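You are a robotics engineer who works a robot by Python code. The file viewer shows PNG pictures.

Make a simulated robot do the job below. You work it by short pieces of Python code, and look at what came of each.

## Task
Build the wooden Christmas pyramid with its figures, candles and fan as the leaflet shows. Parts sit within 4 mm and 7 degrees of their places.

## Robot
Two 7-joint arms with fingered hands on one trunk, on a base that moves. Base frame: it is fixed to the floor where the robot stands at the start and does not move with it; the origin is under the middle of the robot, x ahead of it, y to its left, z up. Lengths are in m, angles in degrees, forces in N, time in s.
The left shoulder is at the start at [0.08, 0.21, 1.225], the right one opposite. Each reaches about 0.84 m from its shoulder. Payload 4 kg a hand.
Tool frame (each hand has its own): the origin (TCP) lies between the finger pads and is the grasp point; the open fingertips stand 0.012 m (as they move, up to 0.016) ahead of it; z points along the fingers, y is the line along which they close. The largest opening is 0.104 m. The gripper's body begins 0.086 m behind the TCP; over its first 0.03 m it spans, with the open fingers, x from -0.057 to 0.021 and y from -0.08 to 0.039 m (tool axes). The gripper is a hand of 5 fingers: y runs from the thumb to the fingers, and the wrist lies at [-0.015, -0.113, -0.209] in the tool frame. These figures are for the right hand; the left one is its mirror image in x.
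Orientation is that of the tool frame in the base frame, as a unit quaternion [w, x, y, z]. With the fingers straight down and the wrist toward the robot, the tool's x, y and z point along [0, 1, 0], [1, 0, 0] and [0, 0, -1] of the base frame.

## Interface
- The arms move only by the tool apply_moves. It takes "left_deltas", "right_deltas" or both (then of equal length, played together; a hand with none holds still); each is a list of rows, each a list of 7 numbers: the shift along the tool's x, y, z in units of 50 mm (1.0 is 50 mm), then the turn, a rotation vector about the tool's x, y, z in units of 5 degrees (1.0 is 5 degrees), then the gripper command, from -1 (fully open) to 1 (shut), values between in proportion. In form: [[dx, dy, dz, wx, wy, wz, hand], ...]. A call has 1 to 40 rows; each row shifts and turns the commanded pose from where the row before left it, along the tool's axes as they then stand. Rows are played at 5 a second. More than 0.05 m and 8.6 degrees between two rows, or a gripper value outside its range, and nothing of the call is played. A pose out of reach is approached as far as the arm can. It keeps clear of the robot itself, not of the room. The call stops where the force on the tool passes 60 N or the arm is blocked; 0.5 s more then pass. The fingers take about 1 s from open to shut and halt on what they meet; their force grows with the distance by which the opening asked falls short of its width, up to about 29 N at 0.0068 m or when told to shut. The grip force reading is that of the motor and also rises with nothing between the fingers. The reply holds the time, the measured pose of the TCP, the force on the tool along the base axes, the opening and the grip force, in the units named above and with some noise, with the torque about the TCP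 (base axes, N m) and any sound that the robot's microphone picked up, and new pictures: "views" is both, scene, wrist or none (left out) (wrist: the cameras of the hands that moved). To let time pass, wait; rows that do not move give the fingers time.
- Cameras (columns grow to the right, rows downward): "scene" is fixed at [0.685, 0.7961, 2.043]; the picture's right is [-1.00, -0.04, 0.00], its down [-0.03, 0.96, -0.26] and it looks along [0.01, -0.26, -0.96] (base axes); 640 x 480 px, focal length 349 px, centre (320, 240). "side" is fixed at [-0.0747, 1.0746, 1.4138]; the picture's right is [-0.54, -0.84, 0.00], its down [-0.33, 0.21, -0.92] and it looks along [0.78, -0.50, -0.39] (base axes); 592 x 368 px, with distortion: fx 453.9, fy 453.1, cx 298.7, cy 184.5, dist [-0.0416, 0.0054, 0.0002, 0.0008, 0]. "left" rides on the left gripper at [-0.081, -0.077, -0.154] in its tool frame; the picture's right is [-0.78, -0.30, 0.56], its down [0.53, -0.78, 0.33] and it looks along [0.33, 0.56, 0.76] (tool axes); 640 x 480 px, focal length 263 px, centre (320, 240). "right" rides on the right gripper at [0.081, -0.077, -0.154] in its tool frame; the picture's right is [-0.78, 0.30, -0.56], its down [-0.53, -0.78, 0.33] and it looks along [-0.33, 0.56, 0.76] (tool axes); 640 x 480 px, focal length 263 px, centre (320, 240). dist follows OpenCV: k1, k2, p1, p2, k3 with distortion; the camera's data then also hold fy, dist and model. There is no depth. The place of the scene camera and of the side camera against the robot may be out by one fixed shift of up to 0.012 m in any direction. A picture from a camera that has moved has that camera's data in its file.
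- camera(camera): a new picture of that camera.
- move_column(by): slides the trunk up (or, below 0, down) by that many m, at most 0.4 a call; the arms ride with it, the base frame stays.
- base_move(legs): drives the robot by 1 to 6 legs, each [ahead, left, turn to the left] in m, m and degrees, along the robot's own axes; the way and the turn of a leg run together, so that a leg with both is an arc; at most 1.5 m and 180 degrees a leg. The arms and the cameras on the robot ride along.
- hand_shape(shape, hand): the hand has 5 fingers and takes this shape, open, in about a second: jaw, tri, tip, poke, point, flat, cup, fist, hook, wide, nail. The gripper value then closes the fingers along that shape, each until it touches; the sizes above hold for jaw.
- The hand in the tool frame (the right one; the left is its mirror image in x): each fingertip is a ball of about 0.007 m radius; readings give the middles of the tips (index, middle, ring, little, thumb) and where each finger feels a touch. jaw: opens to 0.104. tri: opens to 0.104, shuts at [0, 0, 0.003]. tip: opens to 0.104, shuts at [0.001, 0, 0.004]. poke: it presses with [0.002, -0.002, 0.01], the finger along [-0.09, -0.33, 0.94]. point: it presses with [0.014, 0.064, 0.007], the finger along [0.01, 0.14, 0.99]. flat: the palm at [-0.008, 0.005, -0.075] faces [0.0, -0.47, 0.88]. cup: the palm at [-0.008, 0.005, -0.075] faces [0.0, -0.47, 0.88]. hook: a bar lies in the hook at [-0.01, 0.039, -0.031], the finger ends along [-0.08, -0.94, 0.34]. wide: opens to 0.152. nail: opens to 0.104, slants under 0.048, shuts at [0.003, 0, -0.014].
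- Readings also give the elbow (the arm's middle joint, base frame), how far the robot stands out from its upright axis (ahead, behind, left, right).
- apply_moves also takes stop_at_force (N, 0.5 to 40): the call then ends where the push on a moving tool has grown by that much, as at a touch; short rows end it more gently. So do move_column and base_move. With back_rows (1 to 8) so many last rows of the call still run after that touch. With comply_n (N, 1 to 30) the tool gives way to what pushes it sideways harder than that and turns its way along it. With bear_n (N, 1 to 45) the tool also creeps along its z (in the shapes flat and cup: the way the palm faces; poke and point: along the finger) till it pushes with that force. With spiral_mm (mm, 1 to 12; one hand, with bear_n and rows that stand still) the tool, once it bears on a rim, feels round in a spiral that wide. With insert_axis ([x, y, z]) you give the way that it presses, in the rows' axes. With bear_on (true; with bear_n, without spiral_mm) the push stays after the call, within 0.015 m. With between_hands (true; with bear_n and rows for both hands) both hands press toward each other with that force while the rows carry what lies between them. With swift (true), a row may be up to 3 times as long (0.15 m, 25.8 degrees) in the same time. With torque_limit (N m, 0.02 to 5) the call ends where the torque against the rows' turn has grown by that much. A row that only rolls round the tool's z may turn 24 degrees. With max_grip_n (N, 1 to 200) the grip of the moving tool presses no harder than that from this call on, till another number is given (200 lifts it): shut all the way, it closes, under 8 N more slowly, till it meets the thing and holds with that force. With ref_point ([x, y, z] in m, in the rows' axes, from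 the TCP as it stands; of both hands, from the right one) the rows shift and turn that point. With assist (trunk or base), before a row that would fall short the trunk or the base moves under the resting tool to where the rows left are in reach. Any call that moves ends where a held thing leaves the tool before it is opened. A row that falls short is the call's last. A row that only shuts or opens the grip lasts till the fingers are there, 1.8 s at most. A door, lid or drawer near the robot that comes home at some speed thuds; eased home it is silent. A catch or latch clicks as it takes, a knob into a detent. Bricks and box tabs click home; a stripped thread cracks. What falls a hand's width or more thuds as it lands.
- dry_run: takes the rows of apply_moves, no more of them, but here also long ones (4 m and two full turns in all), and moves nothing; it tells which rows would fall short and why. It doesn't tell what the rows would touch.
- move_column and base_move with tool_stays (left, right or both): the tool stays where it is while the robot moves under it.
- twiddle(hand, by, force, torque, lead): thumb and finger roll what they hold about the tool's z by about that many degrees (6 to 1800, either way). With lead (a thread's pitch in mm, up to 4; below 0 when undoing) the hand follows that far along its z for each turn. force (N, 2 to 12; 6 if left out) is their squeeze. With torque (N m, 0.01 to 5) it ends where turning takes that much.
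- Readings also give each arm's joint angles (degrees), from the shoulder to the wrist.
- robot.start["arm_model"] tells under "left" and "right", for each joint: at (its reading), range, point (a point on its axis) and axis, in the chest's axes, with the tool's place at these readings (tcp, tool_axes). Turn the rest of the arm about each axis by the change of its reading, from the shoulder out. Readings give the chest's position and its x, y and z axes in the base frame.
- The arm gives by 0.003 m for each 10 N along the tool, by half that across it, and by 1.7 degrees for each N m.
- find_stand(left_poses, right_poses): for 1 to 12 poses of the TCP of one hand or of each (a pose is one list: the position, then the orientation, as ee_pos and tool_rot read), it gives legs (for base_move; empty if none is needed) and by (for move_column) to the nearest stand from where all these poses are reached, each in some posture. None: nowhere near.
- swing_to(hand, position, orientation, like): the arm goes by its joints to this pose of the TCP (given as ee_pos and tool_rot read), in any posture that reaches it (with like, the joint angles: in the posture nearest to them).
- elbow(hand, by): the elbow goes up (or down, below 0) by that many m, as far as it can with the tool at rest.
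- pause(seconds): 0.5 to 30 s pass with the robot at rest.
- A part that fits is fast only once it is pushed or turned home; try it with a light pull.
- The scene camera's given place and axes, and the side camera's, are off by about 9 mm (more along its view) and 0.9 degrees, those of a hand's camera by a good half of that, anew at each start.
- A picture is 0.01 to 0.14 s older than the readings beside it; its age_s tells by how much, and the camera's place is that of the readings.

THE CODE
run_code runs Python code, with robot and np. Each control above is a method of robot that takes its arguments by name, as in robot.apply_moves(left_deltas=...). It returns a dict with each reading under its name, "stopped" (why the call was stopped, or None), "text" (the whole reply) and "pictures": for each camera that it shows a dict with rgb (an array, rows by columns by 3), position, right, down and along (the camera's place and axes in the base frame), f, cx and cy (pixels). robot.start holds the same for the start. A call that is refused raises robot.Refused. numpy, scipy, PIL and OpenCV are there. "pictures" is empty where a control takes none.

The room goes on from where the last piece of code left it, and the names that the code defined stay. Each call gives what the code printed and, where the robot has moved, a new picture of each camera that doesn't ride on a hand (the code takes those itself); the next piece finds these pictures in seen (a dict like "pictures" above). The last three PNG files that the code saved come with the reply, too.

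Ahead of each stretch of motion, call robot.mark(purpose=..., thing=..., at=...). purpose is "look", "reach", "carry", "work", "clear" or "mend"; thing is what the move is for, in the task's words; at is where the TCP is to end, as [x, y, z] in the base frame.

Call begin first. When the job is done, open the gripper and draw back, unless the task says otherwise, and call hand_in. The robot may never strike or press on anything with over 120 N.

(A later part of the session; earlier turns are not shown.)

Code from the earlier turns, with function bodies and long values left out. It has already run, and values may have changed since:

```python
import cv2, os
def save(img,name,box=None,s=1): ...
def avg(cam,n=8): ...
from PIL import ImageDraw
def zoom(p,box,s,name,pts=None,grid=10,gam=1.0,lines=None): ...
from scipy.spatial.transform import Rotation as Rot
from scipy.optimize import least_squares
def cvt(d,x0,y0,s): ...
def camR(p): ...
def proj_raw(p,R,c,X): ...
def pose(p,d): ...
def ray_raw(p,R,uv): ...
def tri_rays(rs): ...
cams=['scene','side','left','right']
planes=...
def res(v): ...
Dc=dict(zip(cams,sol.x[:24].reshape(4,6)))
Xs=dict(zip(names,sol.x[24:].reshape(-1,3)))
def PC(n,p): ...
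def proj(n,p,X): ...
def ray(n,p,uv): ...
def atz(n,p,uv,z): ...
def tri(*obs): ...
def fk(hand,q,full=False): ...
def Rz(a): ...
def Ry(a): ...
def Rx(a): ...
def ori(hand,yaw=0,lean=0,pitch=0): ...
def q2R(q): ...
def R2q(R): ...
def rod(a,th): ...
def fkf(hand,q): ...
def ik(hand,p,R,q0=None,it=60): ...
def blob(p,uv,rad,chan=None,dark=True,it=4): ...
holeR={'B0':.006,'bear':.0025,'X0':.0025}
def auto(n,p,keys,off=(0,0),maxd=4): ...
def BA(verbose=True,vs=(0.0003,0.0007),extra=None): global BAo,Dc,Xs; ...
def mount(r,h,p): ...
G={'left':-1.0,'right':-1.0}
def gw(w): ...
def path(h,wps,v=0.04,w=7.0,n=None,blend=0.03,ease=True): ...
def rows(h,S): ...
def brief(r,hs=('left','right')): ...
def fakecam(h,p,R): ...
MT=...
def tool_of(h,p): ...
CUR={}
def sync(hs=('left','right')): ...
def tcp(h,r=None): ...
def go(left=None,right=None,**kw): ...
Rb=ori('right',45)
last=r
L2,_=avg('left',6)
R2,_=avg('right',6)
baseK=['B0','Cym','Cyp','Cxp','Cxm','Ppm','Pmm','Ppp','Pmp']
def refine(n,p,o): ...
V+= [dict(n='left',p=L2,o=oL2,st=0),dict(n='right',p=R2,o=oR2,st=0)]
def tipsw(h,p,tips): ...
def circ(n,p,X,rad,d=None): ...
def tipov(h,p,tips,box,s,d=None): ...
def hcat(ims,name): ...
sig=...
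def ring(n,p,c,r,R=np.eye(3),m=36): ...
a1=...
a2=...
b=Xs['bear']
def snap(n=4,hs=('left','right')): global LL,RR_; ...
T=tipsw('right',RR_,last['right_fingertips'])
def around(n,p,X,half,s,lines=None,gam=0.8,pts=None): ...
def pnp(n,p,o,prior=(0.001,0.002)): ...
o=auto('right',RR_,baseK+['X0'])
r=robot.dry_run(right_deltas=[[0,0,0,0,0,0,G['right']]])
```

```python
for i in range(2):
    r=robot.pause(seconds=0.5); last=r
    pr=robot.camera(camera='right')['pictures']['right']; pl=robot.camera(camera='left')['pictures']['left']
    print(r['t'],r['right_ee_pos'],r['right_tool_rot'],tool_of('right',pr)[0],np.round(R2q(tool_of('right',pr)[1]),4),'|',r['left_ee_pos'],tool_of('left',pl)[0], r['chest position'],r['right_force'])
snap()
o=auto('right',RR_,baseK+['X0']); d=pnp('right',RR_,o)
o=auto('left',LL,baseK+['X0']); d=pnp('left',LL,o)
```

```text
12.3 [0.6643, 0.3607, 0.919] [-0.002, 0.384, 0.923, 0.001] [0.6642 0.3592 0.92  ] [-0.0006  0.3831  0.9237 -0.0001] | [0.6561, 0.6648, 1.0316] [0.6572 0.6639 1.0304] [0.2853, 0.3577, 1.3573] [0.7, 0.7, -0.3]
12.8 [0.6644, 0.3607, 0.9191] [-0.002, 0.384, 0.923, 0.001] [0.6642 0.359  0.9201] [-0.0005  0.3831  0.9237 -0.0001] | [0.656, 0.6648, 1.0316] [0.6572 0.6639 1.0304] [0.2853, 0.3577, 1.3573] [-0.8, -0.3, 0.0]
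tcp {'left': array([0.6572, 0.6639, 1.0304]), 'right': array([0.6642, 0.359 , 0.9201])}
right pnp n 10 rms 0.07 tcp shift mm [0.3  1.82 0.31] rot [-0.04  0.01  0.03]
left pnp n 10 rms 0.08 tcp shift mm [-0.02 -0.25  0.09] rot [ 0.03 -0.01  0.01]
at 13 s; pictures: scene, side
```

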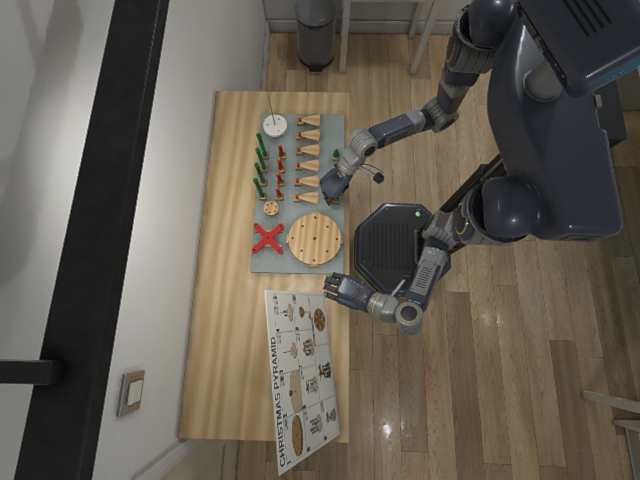

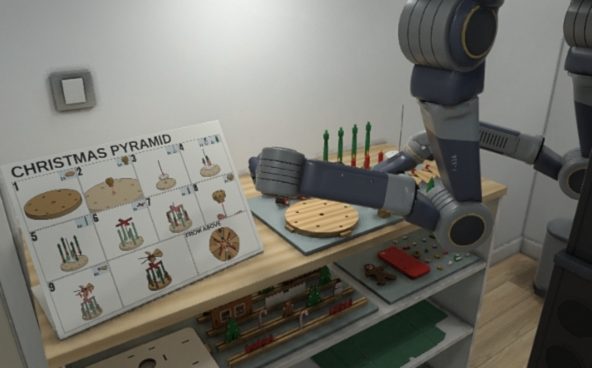

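```python
def repose(h,p,pos,quat):
    q=np.array(quat,float); f=fakecam(h,np.array(pos,float),q2R(q/np.linalg.norm(q))); f['rgb']=p['rgb']; f['raw']=p.get('raw',p); return f
R3=RR_; oR3=auto('right',R3,baseK+['X0']); 
V.append(dict(n='right',p=R3,o=oR3,st=0))
print('--- camera data'); BA(vs=(0.0007,0.001))
Vcam=[dict(v) for v in V]; Dcam=dict(Dc); Xcam=dict(Xs)
rd={2:(robot.start['left_ee_pos'],robot.start['left_tool_rot']),3:(robot.start['right_ee_pos'],robot.start['right_tool_rot']),
4:([0.7247,0.7394,1.3035],[0.0,0.708,0.706,-0.003]),5:([0.7745,0.3001,1.2779],[0.001,0.708,0.706,-0.002]),
6:([0.656,0.6647,1.0316],[0.217,0.814,0.52,0.141]),7:([0.6639,0.3575,0.9656],[0.001,0.382,0.924,0.003]),8:([0.6643,0.3607,0.919],[-0.002,0.384,0.923,0.001])}
for i,(pp,qq) in rd.items(): V[i]['p']=repose(V[i]['n'],V[i]['p'],pp,qq)
print('--- tcp readings'); BA(vs=(0.0007,0.001))
```

```text
--- camera data
scene [-5.54 -4.94  6.31] [-1.05 -0.54 -0.08] sd [5.1 4.2 3.8] [0.2  0.25 0.17]
side [-7.63  8.06 18.67] [-0.17  0.15  0.24] sd [3.1 2.8 3.4] [0.13 0.17 0.12]
left [-1.78 -0.55 -8.28] [-0.23  0.03 -0.15] sd [1.8 1.2 1.5] [0.13 0.09 0.1 ]
right [ 0.97 -1.52 -8.31] [0.6  0.04 0.26] sd [1.1 1.4 1.6] [0.1  0.1  0.11]
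stand [-0.3827  2.3575 -0.057 ]
0 scene n 33 rms 0.25 worst Tab_mm 0.52 [-0.04 -0.04  0.01] [-0.007 -0.004 -0.001]
1 side n 36 rms 0.36 worst b1lo 0.76 [-0.06  0.06  0.04] [-0.001  0.001  0.002]
2 left n 47 rms 0.33 worst Cxm 0.70 [-0.22 -0.12  0.21] [ 0.025 -0.026 -0.017]
3 right n 26 rms 0.30 worst Mmm 0.68 [-0.02  0.35 -0.01] [-0.027 -0.027 -0.009]
4 left n 19 rms 0.11 worst cand4 0.25 [0.18 0.07 0.03] [-0.018  0.016  0.004]
5 right n 28 rms 0.38 worst hat 1.12 [ 0.14 -0.4   0.29] [ 0.077 -0.006 -0.069]
6 left n 31 rms 0.19 worst cand1 0.40 [-0.05  0.02 -0.29] [-0.013  0.011  0.009]
7 right n 18 rms 0.18 worst hat 0.41 [ 0.08  0.8  -0.34] [-0.052  0.041  0.095]
8 right n 10 rms 0.05 worst Cxm 0.07 [-0.14 -0.83  0.01] [ 0.019 -0.006 -0.01 ]
B0 [0.7301 0.501  0.9074] [0.985  1.2356 1.7575]
bear [0.6652 0.3598 0.9169] [0.9168 1.0983 1.7778]
--- tcp readings
scene [-5.72 -3.89  8.2 ] [-1.05 -0.55 -0.07] sd [5.1 4.1 3.7] [0.2  0.25 0.17]
side [-8.66  9.59 19.58] [-0.18  0.17  0.23] sd [3.1 2.8 3.4] [0.13 0.17 0.12]
left [-0.86  1.01 -6.03] [-0.21  0.12 -0.11] sd [1.8 1.2 1.5] [0.13 0.09 0.1 ]
right [ 0.62 -1.05 -7.56] [0.54 0.03 0.17] sd [1.1 1.4 1.6] [0.1  0.1  0.11]
stand [ 0.2663  2.3598 -0.0502]
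0 scene n 33 rms 0.24 worst hat 0.50 [-0.04 -0.03  0.02] [-0.007 -0.004 -0.   ]
1 side n 36 rms 0.36 worst b1lo 0.76 [-0.07  0.07  0.04] [-0.001  0.001  0.002]
2 left n 47 rms 0.33 worst b6hi 0.69 [-0.26 -0.22 -0.39] [ 0.02  -0.005 -0.027]
3 right n 26 rms 0.30 worst Mmm 0.67 [-0.08  0.01  0.01] [-0.015 -0.021  0.014]
4 left n 19 rms 0.11 worst cand4 0.23 [-0.07  0.2   0.27] [-0.05  -0.024 -0.018]
5 right n 28 rms 0.38 worst hat 1.15 [0.22 0.07 0.13] [ 0.035 -0.009 -0.046]
6 left n 31 rms 0.19 worst cand1 0.40 [0.28 0.07 0.09] [0.024 0.033 0.042]
7 right n 18 rms 0.18 worst hat 0.42 [-0.21  0.11 -0.19] [-0.026  0.009  0.085]
8 right n 10 rms 0.08 worst X0 0.14 [ 0.11 -0.24 -0.  ] [ 0.021  0.022 -0.048]
B0 [0.7305 0.5015 0.9054] [0.9866 1.2367 1.7552]
bear [0.6654 0.3604 0.915 ] [0.9174 1.0998 1.7756]
at 13 s; pictures: none, as the robot has not moved
```

```python
def sync(hs=('left','right')):
    for h in hs: CUR[h]=tcp(h,last)
def shot(h,n=4):
    p,_=avg(h,n); return repose(h,p,last[h+'_ee_pos'],last[h+'_tool_rot'])
def snap(n=4,hs=('left','right')):
    global LL,RR_
    sync()
    if 'left' in hs: LL=shot('left',n)
    if 'right' in hs: RR_=shot('right',n)
snap(6)
b=Xs['bear']; T=tipsw('right',RR_,last['right_fingertips']); print(T[[0,4]],b)
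L2=V[6]['p']; R2=V[7]['p']
T2=tipsw('right',R2,[[-0.0002,0.025,0.0043],[-0.0001,-0.0258,0.0031]])
hcat([zoom(LL,(545,100,640,175),10,None,grid=10,gam=0.7,lines=[ring('left',LL,b,0.010)]+[circ('left',LL,X,0.007) for X in T[[0,4]]]),zoom(RR_,(285,255,350,345),10,None,grid=10,gam=0.7,lines=[ring('right',RR_,b,0.010)]+[circ('right',RR_,X,0.007) for X in T[[0,4]]])],'a.png')
hcat([zoom(L2,(545,55,640,130),10,None,grid=10,gam=0.7,lines=[circ('left',L2,X,0.007) for X in T2]),zoom(R2,(285,255,350,345),10,None,grid=10,gam=0.7,lines=[circ('right',R2,X,0.007) for X in T2])],'b.png')
```

```text
[[0.68   0.3775 0.9157]
 [0.6487 0.3444 0.9157]] [0.6654 0.3604 0.915 ]
at 13 s; pictures: a.png, b.png
```

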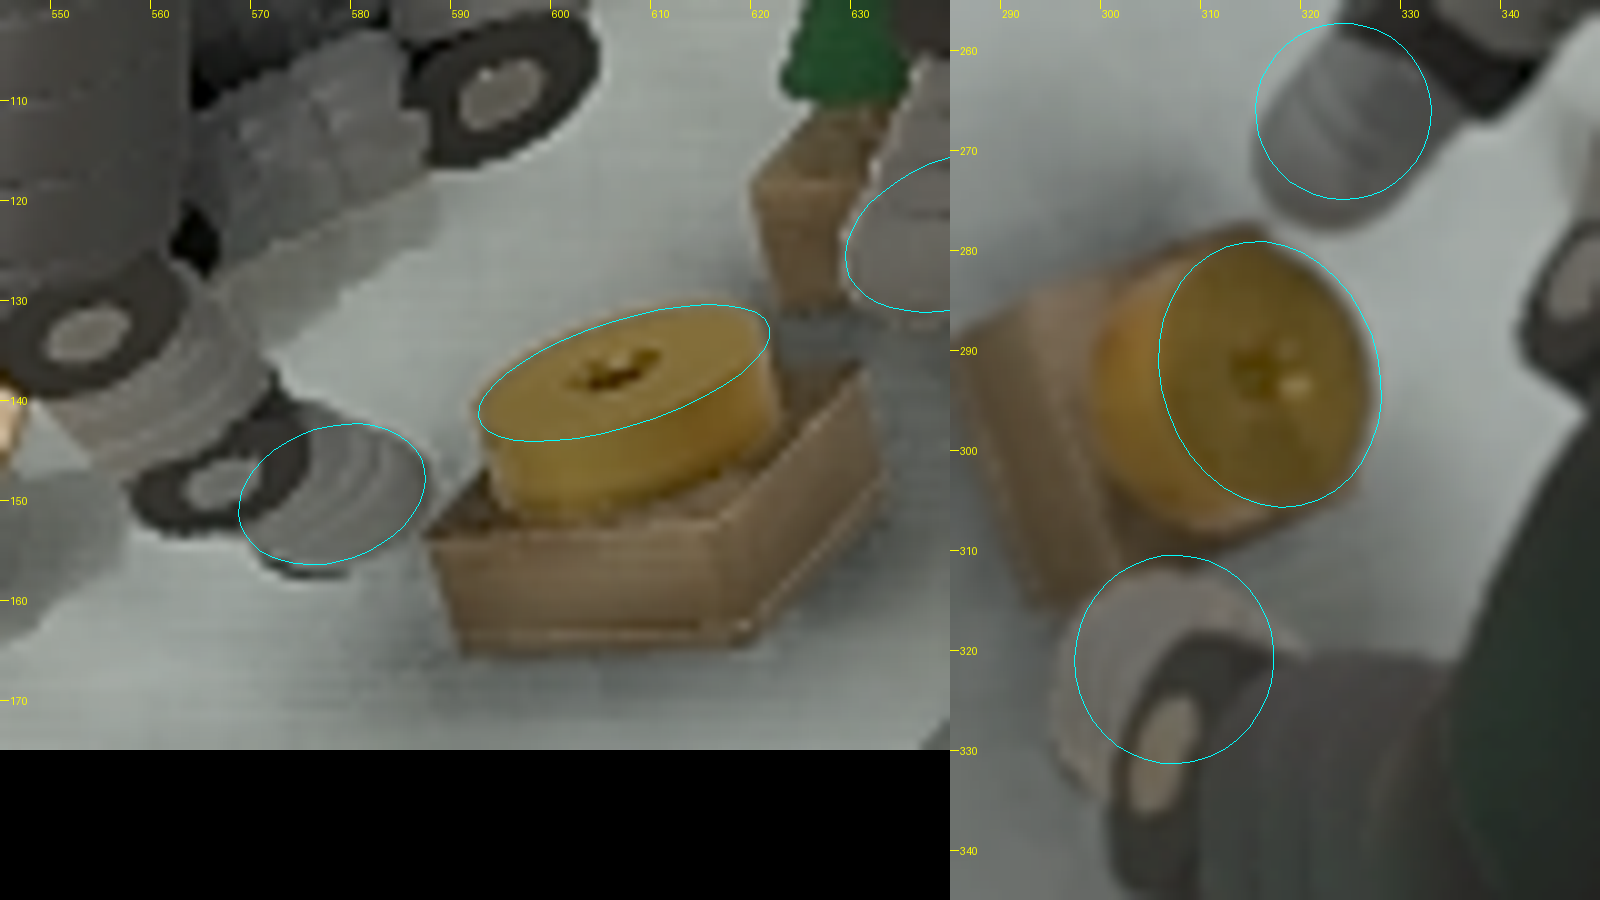

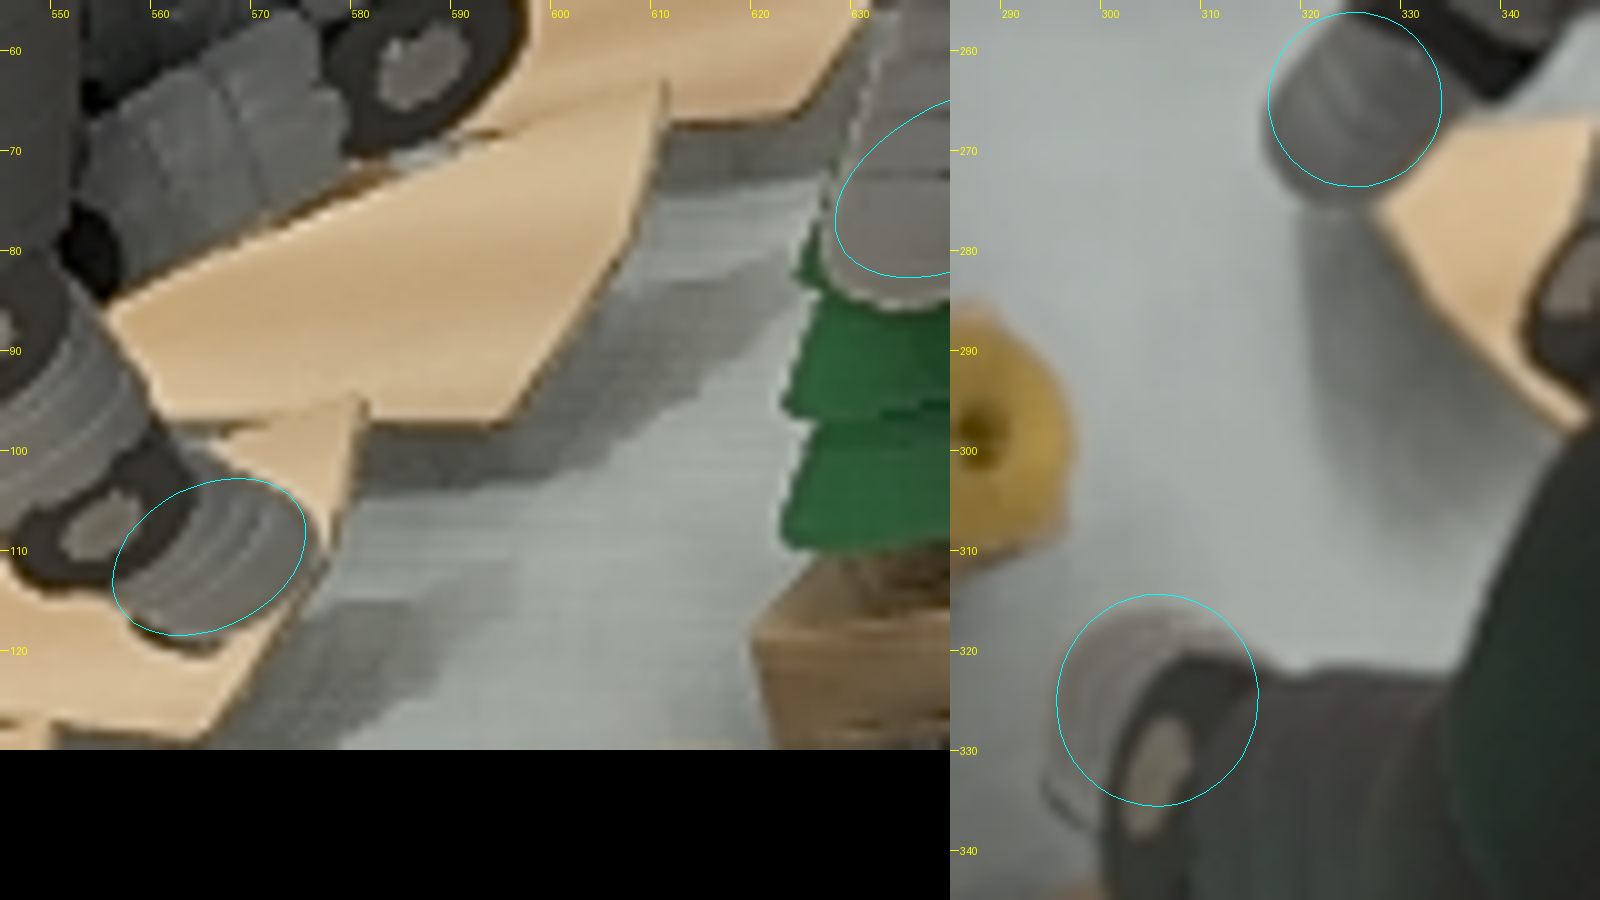

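```python
FIX=[]
def addfix(vi,X,duv): FIX.append((vi,np.array(X),proj(V[vi]['n'],V[vi]['p'],X)+duv))
addfix(6,T[0],(0.2,1.0)); addfix(6,T2[0],(0.8,1.5)); addfix(6,T[4],(-0.2,0.8)); addfix(6,T2[1],(-1.0,2.4))
addfix(8,T[0],(-0.8,2.6)); addfix(7,T2[0],(-1.0,2.0)); addfix(8,T[4],(-1.3,1.2)); addfix(7,T2[1],(-0.5,1.2))
V[8]['o']['bear']=(316.3,292.5)
def BA(verbose=True,vs=(0.0004,0.0008)):
    global Dc,Xs
    nm=sorted({k for v in V for k in v['o'] if sum(k in w['o'] for w in V)>=2}); ix={k:i for i,k in enumerate(nm)}
    for k in nm:
        if k not in Xs: Xs[k]=tri_rays([ray(v['n'],v['p'],v['o'][k]) for v in V if k in v['o']])
    nv=len(V); o1=24; o2=o1+3; o3=o2+6*nv
    Rs=[camR(v['p']) for v in V]; KS=[[k for k in v['o'] if k in ix] for v in V]
    UV=[np.array([v['o'][k] for k in ks]) for v,ks in zip(V,KS)]; II=[[ix[k] for k in ks] for ks in KS]
    W=[np.array([0.15 if (k in holeR and k not in('bear','X0') and v['n'] in('left','right')) else 0.35 for k in ks])[:,None] for v,ks in zip(V,KS)]
    pls=[[ix[k] for k in pl if k in ix] for pl in planes]
    def vpose(i,x):
        v=V[i]; d=x[6*cams.index(v['n']):][:6]+x[o2+6*i:o2+6*i+6]
        th=np.linalg.norm(d[3:])+1e-12
        R=Rs[i]@rod(d[3:]/th,th); c=np.array(v['p']['position'])+Rs[i]@d[:3]
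        if v['st']:
            G_=rod(np.array([0,0,1.]),x[o1+2]); R=G_@R; c=G_@c+[x[o1],x[o1+1],0]
        return R,c
    def res(x):
        X=x[o3:].reshape(-1,3); out=[]; PS=[vpose(i,x) for i in range(nv)]
        for i,v in enumerate(V):
            e=(proj_raw(v['p'],*PS[i],X[II[i]])-UV[i])/W[i]
            out.append((np.sign(e)*np.sqrt(2*4*(np.sqrt(1+e*e/4)-1))).ravel())
            dp=x[o2+6*i:o2+6*i+3]; dr=x[o2+6*i+3:o2+6*i+6]
            if v['n'] in MT: dp=dp+np.cross(dr,-MT[v['n']][1].T@MT[v['n']][0])
            out.append(dp/vs[0]); out.append(dr/vs[1])
        for vi,Xf,uv in FIX: out.append((proj_raw(V[vi]['p'],*PS[vi],Xf)-uv)/0.7)
        for j,n in enumerate(cams):
            out.append(x[6*j:6*j+3]/sig[n][0]); out.append(x[6*j+3:6*j+6]/sig[n][1])
        out.append(x[o1:o2]/[0.01,0.01,0.01])
        for pl in pls: out.append((X[pl,2]-X[pl,2].mean())/0.0002)
        return np.concatenate(out)
    x0=np.r_[np.concatenate([Dc[n] for n in cams]),np.zeros(3+6*nv),np.array([Xs[k] for k in nm]).ravel()]
    s=least_squares(res,x0,x_scale=0.001,method='lm',xtol=1e-6,ftol=1e-6)
    x=s.x; cov=np.linalg.inv(s.jac.T@s.jac); sd=np.sqrt(np.diag(cov))
    Dc=dict(zip(cams,x[:24].reshape(4,6))); Xs.update(dict(zip(nm,x[o3:].reshape(-1,3))))
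    for i,v in enumerate(V): v['pose']=vpose(i,x)
    if verbose:
        for j,n in enumerate(cams): print(n,(Dc[n][:3]*1000).round(2),np.degrees(Dc[n][3:]).round(2),'sd',(sd[6*j:6*j+3]*1000).round(1),np.degrees(sd[6*j+3:6*j+6]).round(2))
        print('stand',x[o1:o2]*[1000,1000,57.3])
        for i,v in enumerate(V):
            e=proj_raw(v['p'],*v['pose'],x[o3:].reshape(-1,3)[II[i]])-UV[i]; en=np.linalg.norm(e,axis=1)
            print(i,v['n'],'n',len(en),'rms %.2f'%np.sqrt((en**2).mean()),'worst',KS[i][en.argmax()],'%.2f'%en.max(),(x[o2+6*i:o2+6*i+3]*1000).round(2),np.degrees(x[o2+6*i+3:o2+6*i+6]).round(3))
        print('fix',[(proj_raw(V[vi]['p'],*V[vi]['pose'],Xf)-uv).round(1).tolist() for vi,Xf,uv in FIX])
        for k in ['B0','bear']: print(k,Xs[k],sd[o3+3*ix[k]:][:3]*1000)
BA()
print('block corners',tri(('left',LL,(616.8,152.0)),('right',RR_,(293.3,284.3))), atz('left',LL,(587.5,153.7),0.9075),atz('left',LL,(616.8,152.0),0.9075),atz('left',LL,(631,136.3),0.9075))
```

```text
scene [-5.67 -3.22  4.88] [-1.04 -0.54 -0.07] sd [5.  4.  2.7] [0.2  0.25 0.14]
side [-9.69  8.05 17.06] [-0.17  0.18  0.24] sd [2.7 2.4 2.6] [0.13 0.14 0.11]
left [-3.26  0.54 -7.77] [-0.22  0.12 -0.08] sd [0.8 0.6 0.8] [0.1  0.07 0.07]
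right [ 1.42 -2.79 -9.76] [0.5  0.01 0.15] sd [0.4 0.5 0.6] [0.08 0.08 0.08]
stand [-0.2239  2.0508 -0.0359]
0 scene n 33 rms 0.24 worst hat 0.53 [-0.01 -0.01  0.  ] [-0.005 -0.002 -0.   ]
1 side n 36 rms 0.37 worst b1lo 0.78 [-0.02  0.02  0.01] [-0.001  0.001  0.001]
2 left n 47 rms 0.32 worst b6hi 0.73 [-0.2  -0.03 -0.32] [ 0.031 -0.005 -0.031]
3 right n 26 rms 0.32 worst Mmm 0.78 [-0.09 -0.    0.12] [-0.012 -0.003  0.005]
4 left n 19 rms 0.11 worst cand4 0.24 [-0.08  0.18  0.12] [-0.063 -0.027  0.   ]
5 right n 28 rms 0.37 worst hat 1.13 [ 0.21  0.16 -0.1 ] [ 0.017 -0.014 -0.041]
6 left n 31 rms 0.20 worst b4lo 0.39 [ 0.2  -0.15  0.19] [0.029 0.037 0.028]
7 right n 18 rms 0.20 worst hat 0.45 [-0.23  0.08 -0.05] [-0.011  0.01   0.089]
8 right n 11 rms 0.17 worst bear 0.52 [ 0.14 -0.26  0.01] [ 0.013  0.006 -0.05 ]
fix [[-0.0, 0.0], [-0.6, -0.2], [-0.1, 0.5], [0.6, -0.6], [-0.4, -0.4], [0.3, -0.4], [0.1, 0.6], [0.0, -0.0]]
B0 [0.7303 0.5026 0.9077] [0.4051 0.4011 0.3965]
bear [0.665  0.3614 0.917 ] [0.3056 0.2928 0.469 ]
block corners [0.6534 0.3732 0.9076] [0.6762 0.3734 0.9075] [0.6533 0.3731 0.9075] [0.6539 0.3504 0.9075]
at 13 s; pictures: none, as the robot has not moved
```

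```python
b=np.array([0.665,0.3616,0.917])
r=go(right=[([b[0],b[1],0.9182],Rb,gw(0.024))])
def grip(h,g,n=1,**kw):
    global last
    r=robot.apply_moves(**{h+'_deltas':[[0,0,0,0,0,0,g]]*n},**kw); last=r; G[h]=g; sync(); brief(r,[h]); print('  tips',np.array(r[h+'_fingertips'])[[0,4]].tolist()); return r
r=grip('right',1.0,max_grip_n=12)
snap()
A0=(LL,RR_)
hcat([around('left',LL,b,35,11,[ring('left',LL,b,0.010)]),around('right',RR_,b,35,11,[ring('right',RR_,b,0.010)])],'a.png')
```

```text
right t 13.5 p [0.6652 0.362  0.9174] F [1.1, 2.0, -0.5] T [0.03, 0.0, 0.01] w 0.0277 gf 22.5 q [-87  -3  56 102  12 -64 -15]
  > right_touch: [[0.0017, 0.0166, 0.0091], -, -, -, [0.0019, -0.0087, 0.0026]]
  > right joints allow a turn about the tool's z of: [200.0, -100.0]
right t 14.2 p [0.6655 0.3619 0.9179] F [0.9, -0.7, 1.7] T [-0.03, 0.0, -0.05] w 0.0231 gf 11.9 q [-87  -3  56 102  12 -64 -15]
  > left_mean force: [0.15, -0.09, 0.07]
  > right_mean force: [1.23, 0.21, 1.24]
  > right_touch: [[0.0013, 0.0158, 0.0089], -, -, -, [0.0011, -0.0124, 0.0064]]
  > right joints allow a turn about the tool's z of: [200.0, -100.0]
  tips [[0.0011, 0.0168, 0.0034], [0.0011, -0.0144, 0.0022]]
at 14 s; pictures: scene, side, a.png
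```

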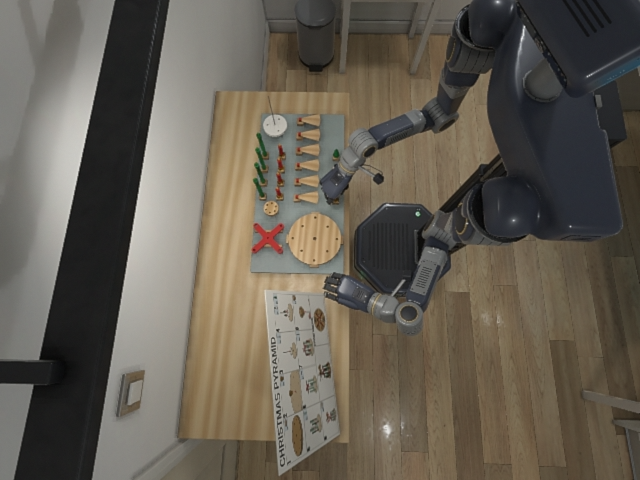

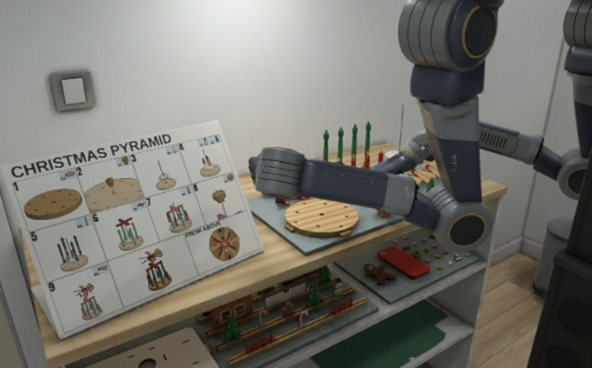

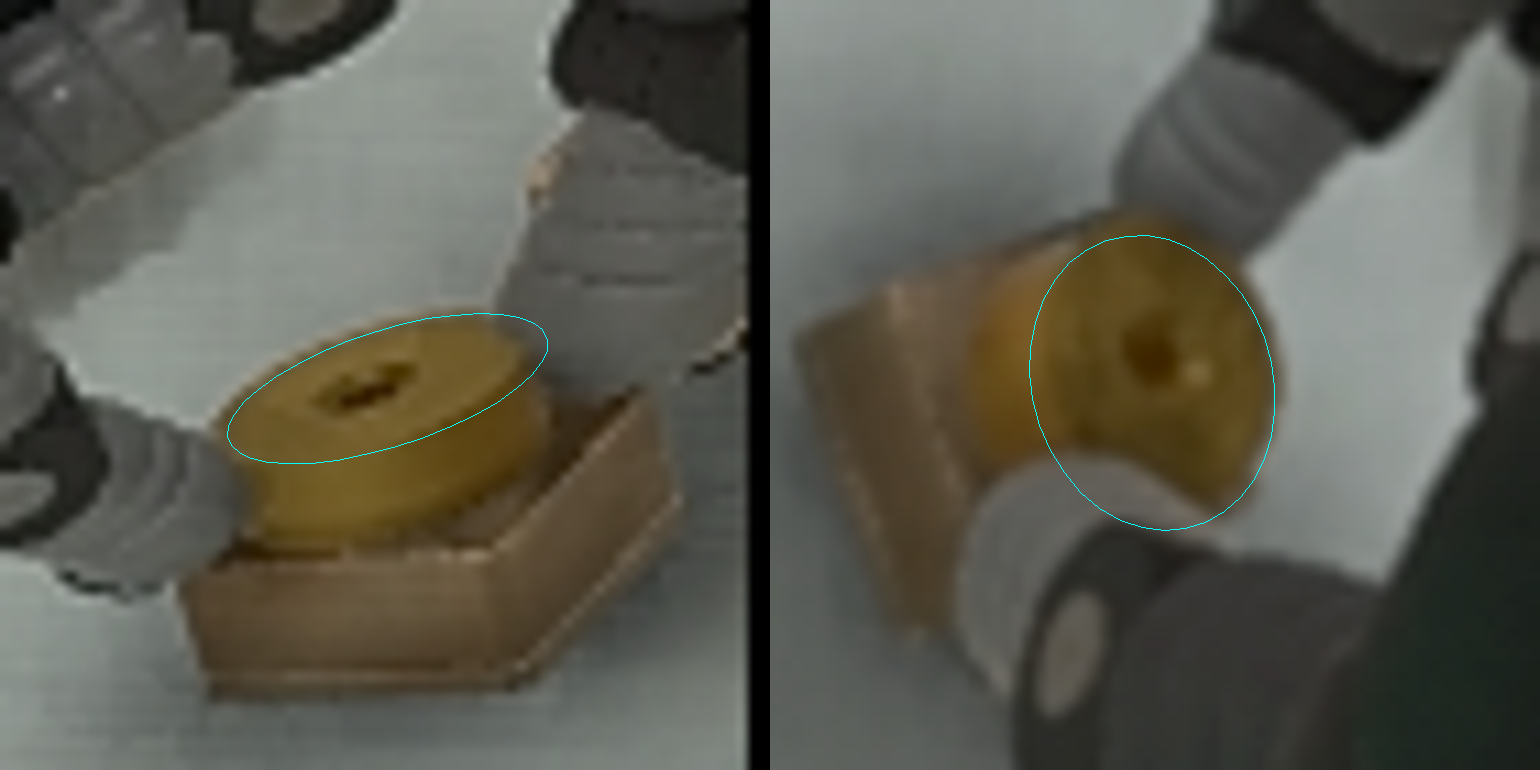

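```python
robot.mark(purpose='carry',thing='bearing',at=[0.730,0.503,0.919])
p,R=CUR['right']
r=go(right=[(p+[0,0,0.025],Rb,None)],v=0.007)
snap()
bb=b+[0,0,0.025]
print(np.array(r['right_fingertips'])[[0,4]])
hcat([around('left',LL,bb-[0,0,0.01],45,9,[ring('left',LL,bb,0.010)]),around('right',RR_,bb,45,9,[ring('right',RR_,bb,0.010)])],'a.png')
```

```text
right t 15.8 p [0.6651 0.3609 0.9426] F [-0.3, -0.3, 0.6] T [0.02, 0.02, 0.01] w 0.0205 gf 11.7 q [-86  -1  56 105  11 -69 -17]
  > right_touch: [[0.0022, 0.0111, 0.0025], -, -, -, [-0.0017, -0.008, 0.0021]]
  > right joints allow a turn about the tool's z of: [210.0, -80.0]
[[ 0.0009  0.0162  0.0024]
 [-0.0006 -0.0138  0.0022]]
at 16 s; pictures: scene, side, a.png
```

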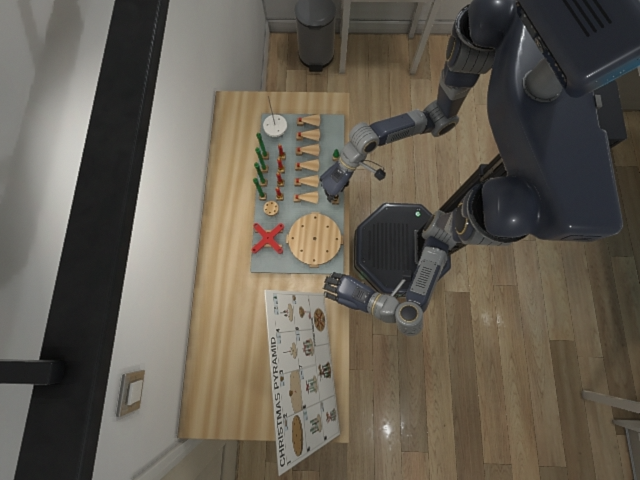

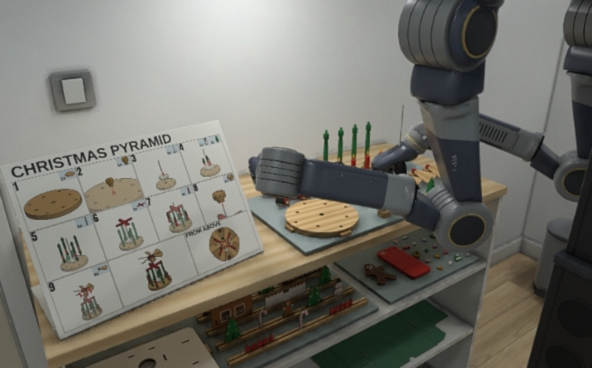

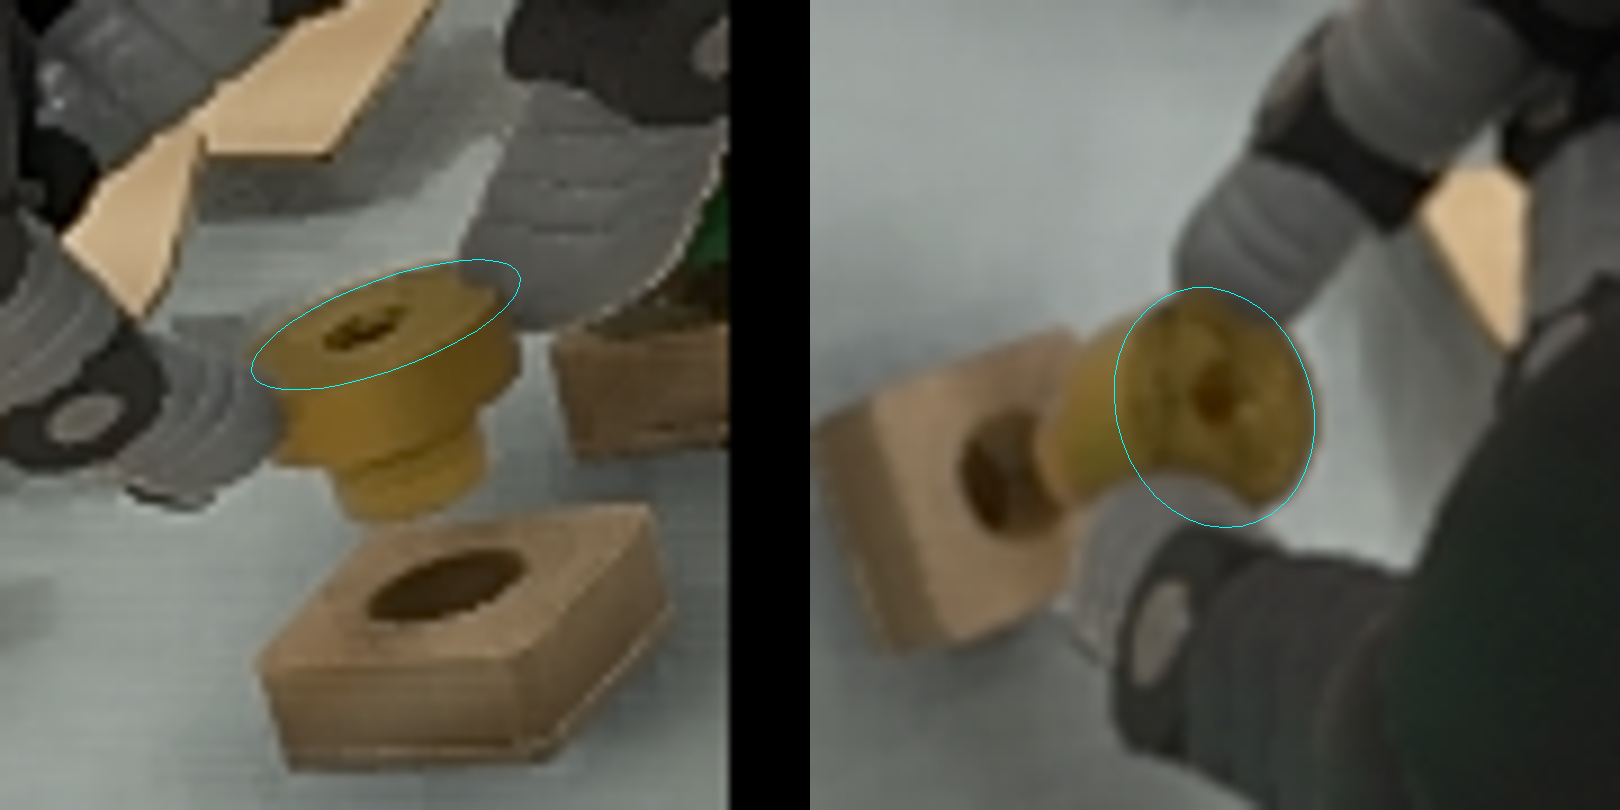

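```python
from scipy.ndimage import map_coordinates, gaussian_filter
def axR(ax):
    ax=np.array(ax,float); ax/=np.linalg.norm(ax); v=np.cross([0,0,1.],ax); s=np.linalg.norm(v)
    return np.eye(3) if s<1e-9 else rod(v/s,np.arctan2(s,ax[2]))
def revolve(prof,m=48,step=0.002):
    P=[]
    for (z0,r0),(z1,r1) in zip(prof[:-1],prof[1:]):
        k=max(1,int(np.ceil(np.hypot(z1-z0,r1-r0)/step)))
        for s in np.arange(k)/k: P.append((z0+(z1-z0)*s,r0+(r1-r0)*s))
    P.append(prof[-1]); th=np.arange(m)*2*np.pi/m
    rings=np.array([np.c_[r*np.cos(th),r*np.sin(th),np.full(m,z)] for z,r in P])
    return [np.vstack([rings[i],rings[i+1]]) for i in range(len(rings)-1)]
def contour(n,p,pieces,t,R,d=None,SS=8,sp=1.0):
    Rc,c=pose(p,Dc[n] if d is None else Dc[n]+d)
    UV=[proj_raw(p,Rc,c,t+q@R.T) for q in pieces]; A=np.vstack(UV); Q=np.vstack(pieces)
    o=np.floor(A.min(0))-4; sz=((A.max(0)-o+4)*SS).astype(int)
    M=np.zeros((sz[1],sz[0]),np.uint8)
    for uv in UV:
        h=cv2.convexHull(np.round(((uv-o)*SS-0.5)*16).astype(np.int32)); cv2.fillConvexPoly(M,h,1,shift=4)
    cs,_=cv2.findContours(M,cv2.RETR_EXTERNAL,cv2.CHAIN_APPROX_NONE); cc=max(cs,key=len)[:,0,:].astype(float)
    cs_=gaussian_filter(cc,(3,0),mode='wrap'); tg=np.roll(cs_,-3,0)-np.roll(cs_,3,0); tg/=np.linalg.norm(tg,axis=1)[:,None]+1e-9
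    nr=np.c_[-tg[:,1],tg[:,0]]
    if cv2.contourArea(cc.astype(np.float32),True)>0: nr=-nr
    k=max(1,int(SS*sp)); pts=((cs_+0.5)/SS+o)[::k]; nr=nr[::k]
    from scipy.spatial import cKDTree
    j=cKDTree(A).query(pts)[1]
    return pts,nr,Q[j],pts-A[j],(cs_+0.5)/SS+o
CL={'green':lambda c:(c[...,1]>1.25*c[...,0])&(c[...,1]>1.2*c[...,2]),
    'red':lambda c:(c[...,0]>1.9*c[...,1])&(c[...,0]>1.9*c[...,2]),
    'gold':lambda c:(c[...,2]<0.47*c[...,0])&(c[...,1]>0.55*c[...,0]),
    'any':None}
def edges(p,pts,nr,cls,rng=3.0,thr=6):
    img=p['rgb'].astype(float); s=np.arange(-rng-2.5,rng+2.51,0.25)
    XY=pts[:,None,:]+nr[:,None,:]*s[None,:,None]
    C_=np.stack([map_coordinates(img[...,k],[XY[...,1]-0.5,XY[...,0]-0.5],order=3,mode='nearest') for k in range(3)],-1)
    g=np.zeros(C_.shape[:2]); g[:,2:-2]=np.linalg.norm(C_[:,4:]-C_[:,:-4],axis=2)
    ok=np.zeros_like(g,bool); ok[:,10:-10]=True
    f=CL[cls] if isinstance(cls,str) else cls
    if f is not None:
        m=f(C_); ok&=np.roll(m,6,1)&~np.roll(m,-7,1)
    ok&=(g>=np.roll(g,1,1))&(g>=np.roll(g,-1,1))&(g>thr)
    sc=np.where(ok,g*np.exp(-0.5*(s/rng)**2),0); j=sc.argmax(1); i=np.arange(len(pts)); good=sc[i,j]>0
    j=np.clip(j,1,len(s)-2); a,b_,c_=g[i,j-1],g[i,j],g[i,j+1]; off=s[j]+0.25*np.clip(0.5*(a-c_)/(a-2*b_+c_-1e-9),-1,1)
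    good&=(pts[:,0]>2)&(pts[:,0]<img.shape[1]-2)&(pts[:,1]>2)&(pts[:,1]<img.shape[0]-2)
    return off,good
def fit(vws,pieces,t,R,cls,prior=(0.003,0.003,0.001,0.08,0.08,1e-4),rngs=(5,3,2,1.5,1.5),sel=None,verbose=True):
    """vws: list of (name,pic,d). pose perturbation in base axes"""
    t0=np.array(t,float); R0_=R.copy(); x=np.zeros(6+len(vws)); pr=np.r_[prior,[0.5]*len(vws)]
    def P_(x): return t0+x[:3],Rot.from_rotvec(x[3:6]).as_matrix()@R0_
    for rg in rngs:
        t,R=P_(x); D=[]
        for n,p,d in vws:
            pts,nr,Q,dl,_=contour(n,p,pieces,t,R,d); off,good=edges(p,pts,nr,cls,rg)
            if sel is not None: good&=sel(n,Q,pts)
            D.append((p,pose(p,Dc[n] if d is None else Dc[n]+d),Q[good],nr[good],(pts+nr*off[:,None]-dl)[good],(pts+nr*off[:,None])[good]))
        def f(x):
            t,R=P_(x); out=[]
            for i,(p,ps,Q,nr,tg,_) in enumerate(D):
                e=(((proj_raw(p,*ps,t+Q@R.T)-tg)*nr).sum(1)+x[6+i])/0.35
                out.append(0.6*np.sign(e)*np.sqrt(np.log1p(e*e)))
            return np.concatenate(out+[x/pr])
        s=least_squares(f,x,x_scale=np.r_[[0.001]*3,[0.02]*3,[0.3]*len(vws)]); x=s.x
    t,R=P_(x); sd=np.sqrt(np.diag(np.linalg.inv(s.jac.T@s.jac)))
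    if verbose: print('fit t',t,'tilt(deg x,y)',np.degrees(R[:2,2]).round(2),'yaw %.2f'%np.degrees(np.arctan2(R[1,0],R[0,0])),'sd',(sd[:3]*1000).round(2),np.degrees(sd[3:6]).round(2),'n',[len(d[2]) for d in D],'bias',x[6:].round(2))
    fit.D=D
    return t,R
def show(vws,pieces,t,R,name='a.png',H=800,pad=14,extra=None,dots=True,gam=0.8):
    ims=[]
    for i,(n,p,d) in enumerate(vws):
        cc=contour(n,p,pieces,t,R,d)[4]; lo=np.floor(cc.min(0)-pad).astype(int); hi=np.ceil(cc.max(0)+pad).astype(int)
        s=min(H/(hi[1]-lo[1]),(1700/len(vws))/(hi[0]-lo[0])); L=[[tuple(q) for q in cc[::2]]]
        if extra:
            ps=pose(p,Dc[n] if d is None else Dc[n]+d); L+=[[tuple(q) for q in proj_raw(p,*ps,E)] for E in extra]
        im=zoom(p,(lo[0],lo[1],hi[0],hi[1]),s,None,grid=10,gam=gam,lines=L); dr=ImageDraw.Draw(im)
        if dots and hasattr(fit,'D') and len(fit.D)==len(vws):
            for q in fit.D[i][5]: X,Y=(q-lo)*s; dr.ellipse([X-1.5,Y-1.5,X+1.5,Y+1.5],fill=(255,0,255))
        ims.append(im)
    return hcat(ims,name)
def ring3(c,r,R=np.eye(3),m=36):
    th=np.linspace(0,2*np.pi,m+1); return np.array(c)+np.c_[r*np.cos(th),r*np.sin(th),0*th]@R.T
B0=Xs['B0'].copy()
r=go(right=[([0.70,0.44,0.945],None,None),([B0[0]-0.001,B0[1]-0.001,0.932],Rb,None)],v=0.035)
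snap()
def loc(h,p,keys=None,maxd=2.5):
    o=auto(h,p,keys or baseK,maxd=maxd); print(list(o)); return pnp(h,p,o,prior=(0.0005,0.001)) if len(o)>=2 else None
dL=loc('left',LL); dR=loc('right',RR_)
bearP=revolve([(-0.009,0.0045),(-0.008,0.0055),(0,0.0055),(0,0.010),(0.0094,0.010)])
vw=[('left',LL,dL),('right',RR_,dR)]
p,R=CUR['right']; t,Rp=fit(vw,bearP,p+[0.001,0.001,-0.010],np.eye(3),'gold')
show(vw,bearP,t,Rp,extra=[ring3(B0,0.0055)],pad=22)
```

```text
right t 17.4 p [0.7281 0.5029 0.9333] F [0.8, 0.7, 0.2] T [0.01, -0.01, 0.03] w 0.0192 gf 12.0 q [-75  32  52  76 -11 -61 -23]
  > right_touch: [[0.0007, 0.011, 0.0028], -, -, -, [0.0, -0.0084, 0.002]]
  > right joints allow a turn about the tool's z of: [120.0, -100.0]
['B0', 'Cym', 'Cyp', 'Cxm', 'Ppm', 'Pmm', 'Ppp', 'Pmp']
left pnp n 8 rms 1.08 tcp shift mm [-1.64  0.41  0.58] rot [ 0.03 -0.02 -0.03]
['Cym', 'Cyp', 'Cxm', 'Pmm', 'Ppp', 'Pmp']
right pnp n 6 rms 0.07 tcp shift mm [ 0.7  -0.51  0.08] rot [-0.02 -0.01 -0.01]
fit t [0.7292 0.5031 0.9227] tilt(deg x,y) [0.46 0.7 ] yaw -0.00 sd [0.34 0.19 0.34] [1.63 2.44 0.01] n [39, 43] bias [ 0.09 -0.03]
at 17 s; pictures: scene, side, a.png
```

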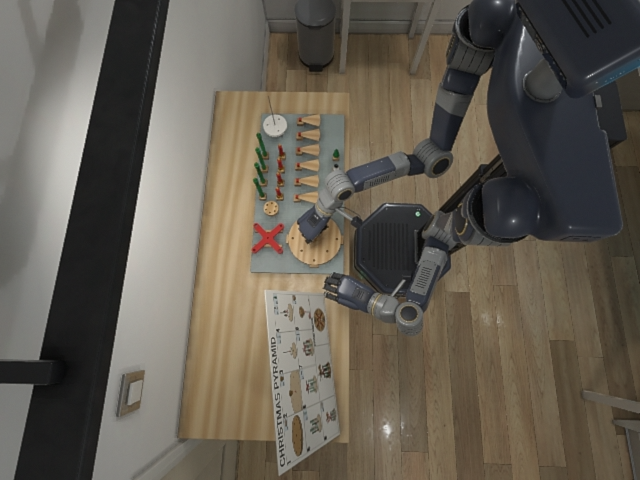

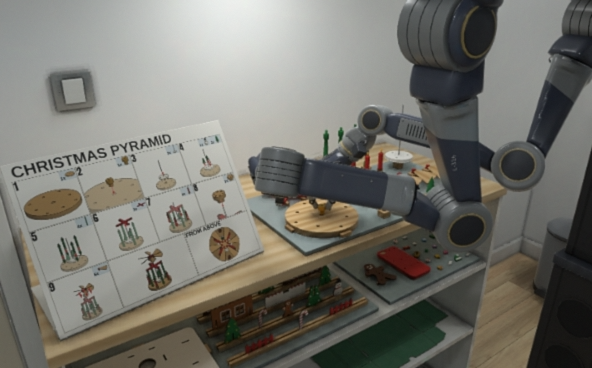

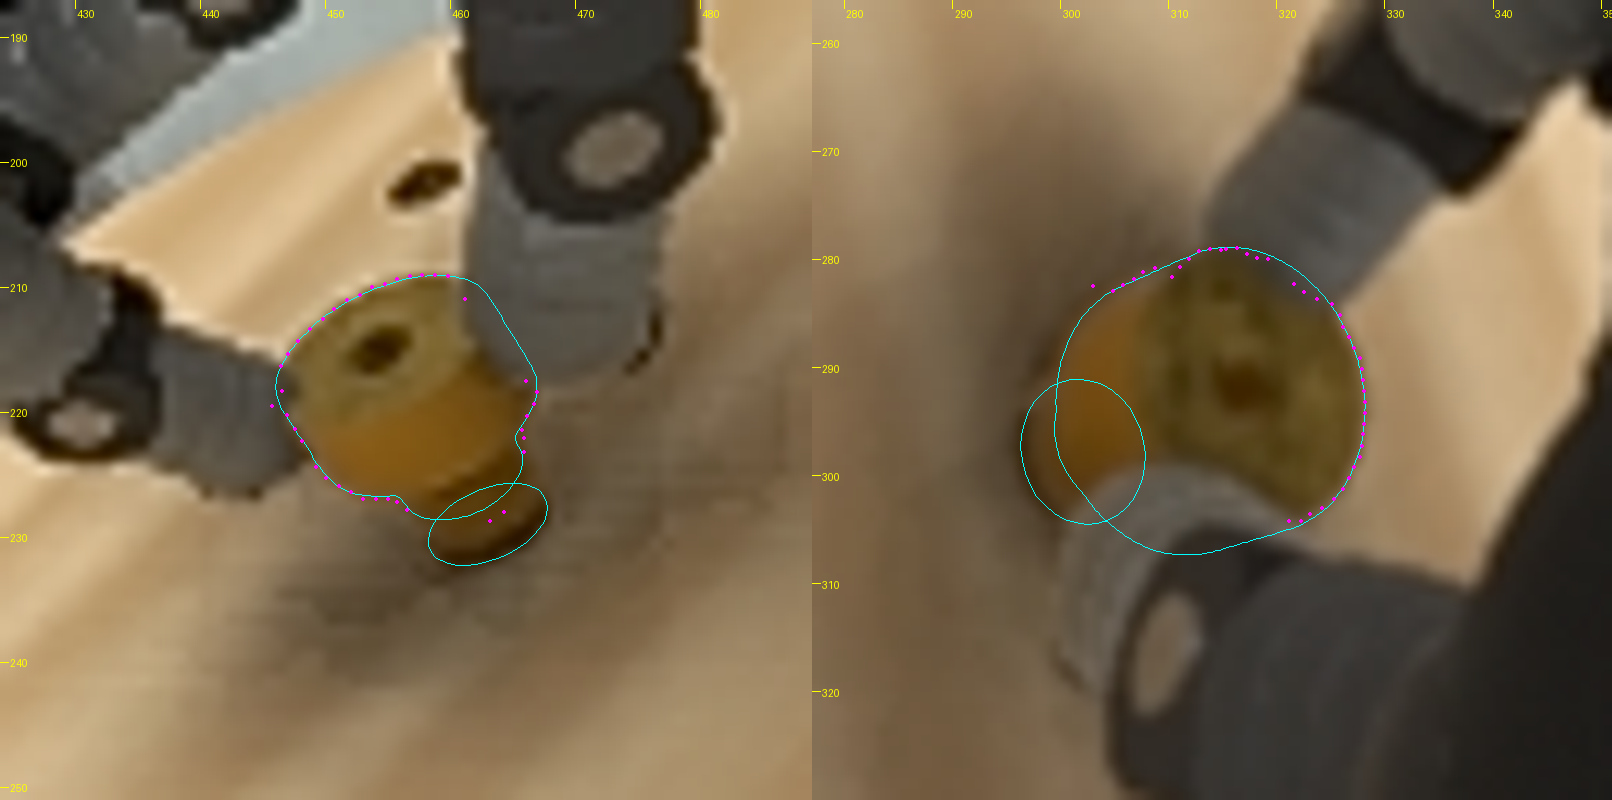

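```python
def loc(h,p,keys=None,maxd=3.0,ex=(),prior=(0.0006,0.001)):
    o=auto(h,p,[k for k in (keys or baseK) if k not in ex],maxd=maxd)
    while len(o)>=2:
        ks=list(o); X=np.array([Xs[k] for k in ks]); UV=np.array([o[k] for k in ks])
        def f(d):
            dp=d[:3]+np.cross(d[3:],-MT[h][1].T@MT[h][0])
            return np.r_[((proj_raw(p,*pose(p,Dc[h]+d),X)-UV)/0.15).ravel(),dp/prior[0],d[3:]/prior[1]]
        d=least_squares(f,np.zeros(6),x_scale=0.001,loss='soft_l1').x
        e=np.linalg.norm(proj_raw(p,*pose(p,Dc[h]+d),X)-UV,axis=1)
        if e.max()<0.45: break
        o.pop(ks[e.argmax()])
    if len(o)<2: print(h,'no loc'); loc.o={}; return None
    R,c=pose(p,Dc[h]+d); R0_,c0=pose(p,Dc[h]); t,Rt=tool_of(h,p); G_=R@R0_.T; t2=c+G_@(t-c0); loc.o=o
    print(h,'loc',list(o),'rms %.2f'%np.sqrt((e**2).mean()),'tcp shift mm',((t2-t)*1000).round(2),'rot',np.degrees(Rot.from_matrix(G_).as_rotvec()).round(2))
    return d
print(last['left_ee_pos'],last['chest position'],last['chest axes'])
dL=loc('left',LL,ex=['B0']); dR=loc('right',RR_,ex=['B0'])
vw=[('left',LL,dL),('right',RR_,dR)]
t,Rp=fit(vw,bearP,t,np.eye(3),'gold')
```

```text
[0.6581, 0.6645, 1.0315] [0.2859, 0.3583, 1.357] [[1.0, -0.0023, -0.0016], [0.0023, 1.0, -0.0011], [0.0016, 0.0011, 1.0]]
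left loc ['Cym', 'Cyp', 'Cxm', 'Pmm', 'Ppp', 'Pmp'] rms 0.10 tcp shift mm [-1.5   0.39  0.46] rot [ 0.03 -0.01 -0.05]
right loc ['Cym', 'Cyp', 'Cxm', 'Pmm', 'Ppp', 'Pmp'] rms 0.07 tcp shift mm [ 0.7  -0.51  0.07] rot [-0.01  0.01 -0.  ]
fit t [0.7293 0.503  0.9225] tilt(deg x,y) [0.26 0.98] yaw -0.00 sd [0.34 0.19 0.34] [1.61 2.43 0.01] n [39, 43] bias [0.09 0.02]
at 17 s; pictures: none, as the robot has not moved
```

```python
p,R=CUR['right']; e=B0[:2]-t[:2]; print(e)
r=go(right=[(p+[e[0],e[1],-0.004],None,None),(p+[e[0],e[1],-0.0165],None,None)],v=0.002,blend=0,ease=False,stop_at_force=6)
print(np.array(r['right_fingertips'])[[0,4]])
snap()
dL=loc('left',LL,ex=['B0']); dR=loc('right',RR_,ex=['B0']); vw=[('left',LL,dL),('right',RR_,dR)]
headP=revolve([(0,0.010),(0.0094,0.010)])
t,Rp=fit(vw,headP,CUR['right'][0]+[0.001,0.001,-0.0105],np.eye(3),'gold')
show(vw,headP,t,Rp,extra=[ring3(B0,0.010)],pad=22)
```

```text
[ 0.0009 -0.0004]
right t 19.3 p [0.73   0.5033 0.9197] F [0.3, -0.9, 4.4] T [0.06, -0.02, -0.03] w 0.0192 gf 11.8 q [-75  31  53  74 -10 -58 -24]
  > right_touch: [[0.002, 0.0133, 0.0063], -, -, -, [-0.0011, -0.0082, 0.0034]]
  > right joints allow a turn about the tool's z of: [110.0, -90.0]
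[[ 0.0004  0.0151  0.003 ]
 [ 0.0002 -0.0125  0.0021]]
left loc ['Cym', 'Cyp', 'Cxm', 'Ppm', 'Pmm', 'Ppp', 'Pmp'] rms 0.11 tcp shift mm [-1.55  0.41  0.47] rot [ 0.02 -0.02 -0.04]
right loc ['Cym', 'Cyp', 'Cxm', 'Pmm', 'Ppp', 'Pmp'] rms 0.08 tcp shift mm [-0.61 -0.73  0.18] rot [-0.01  0.01 -0.02]
fit t [0.7308 0.5026 0.9089] tilt(deg x,y) [-2.84  3.2 ] yaw 0.08 sd [0.37 0.31 0.42] [2.69 2.93 0.01] n [40, 43] bias [-0.09  0.11]
at 19 s; pictures: scene, side, a.png
```

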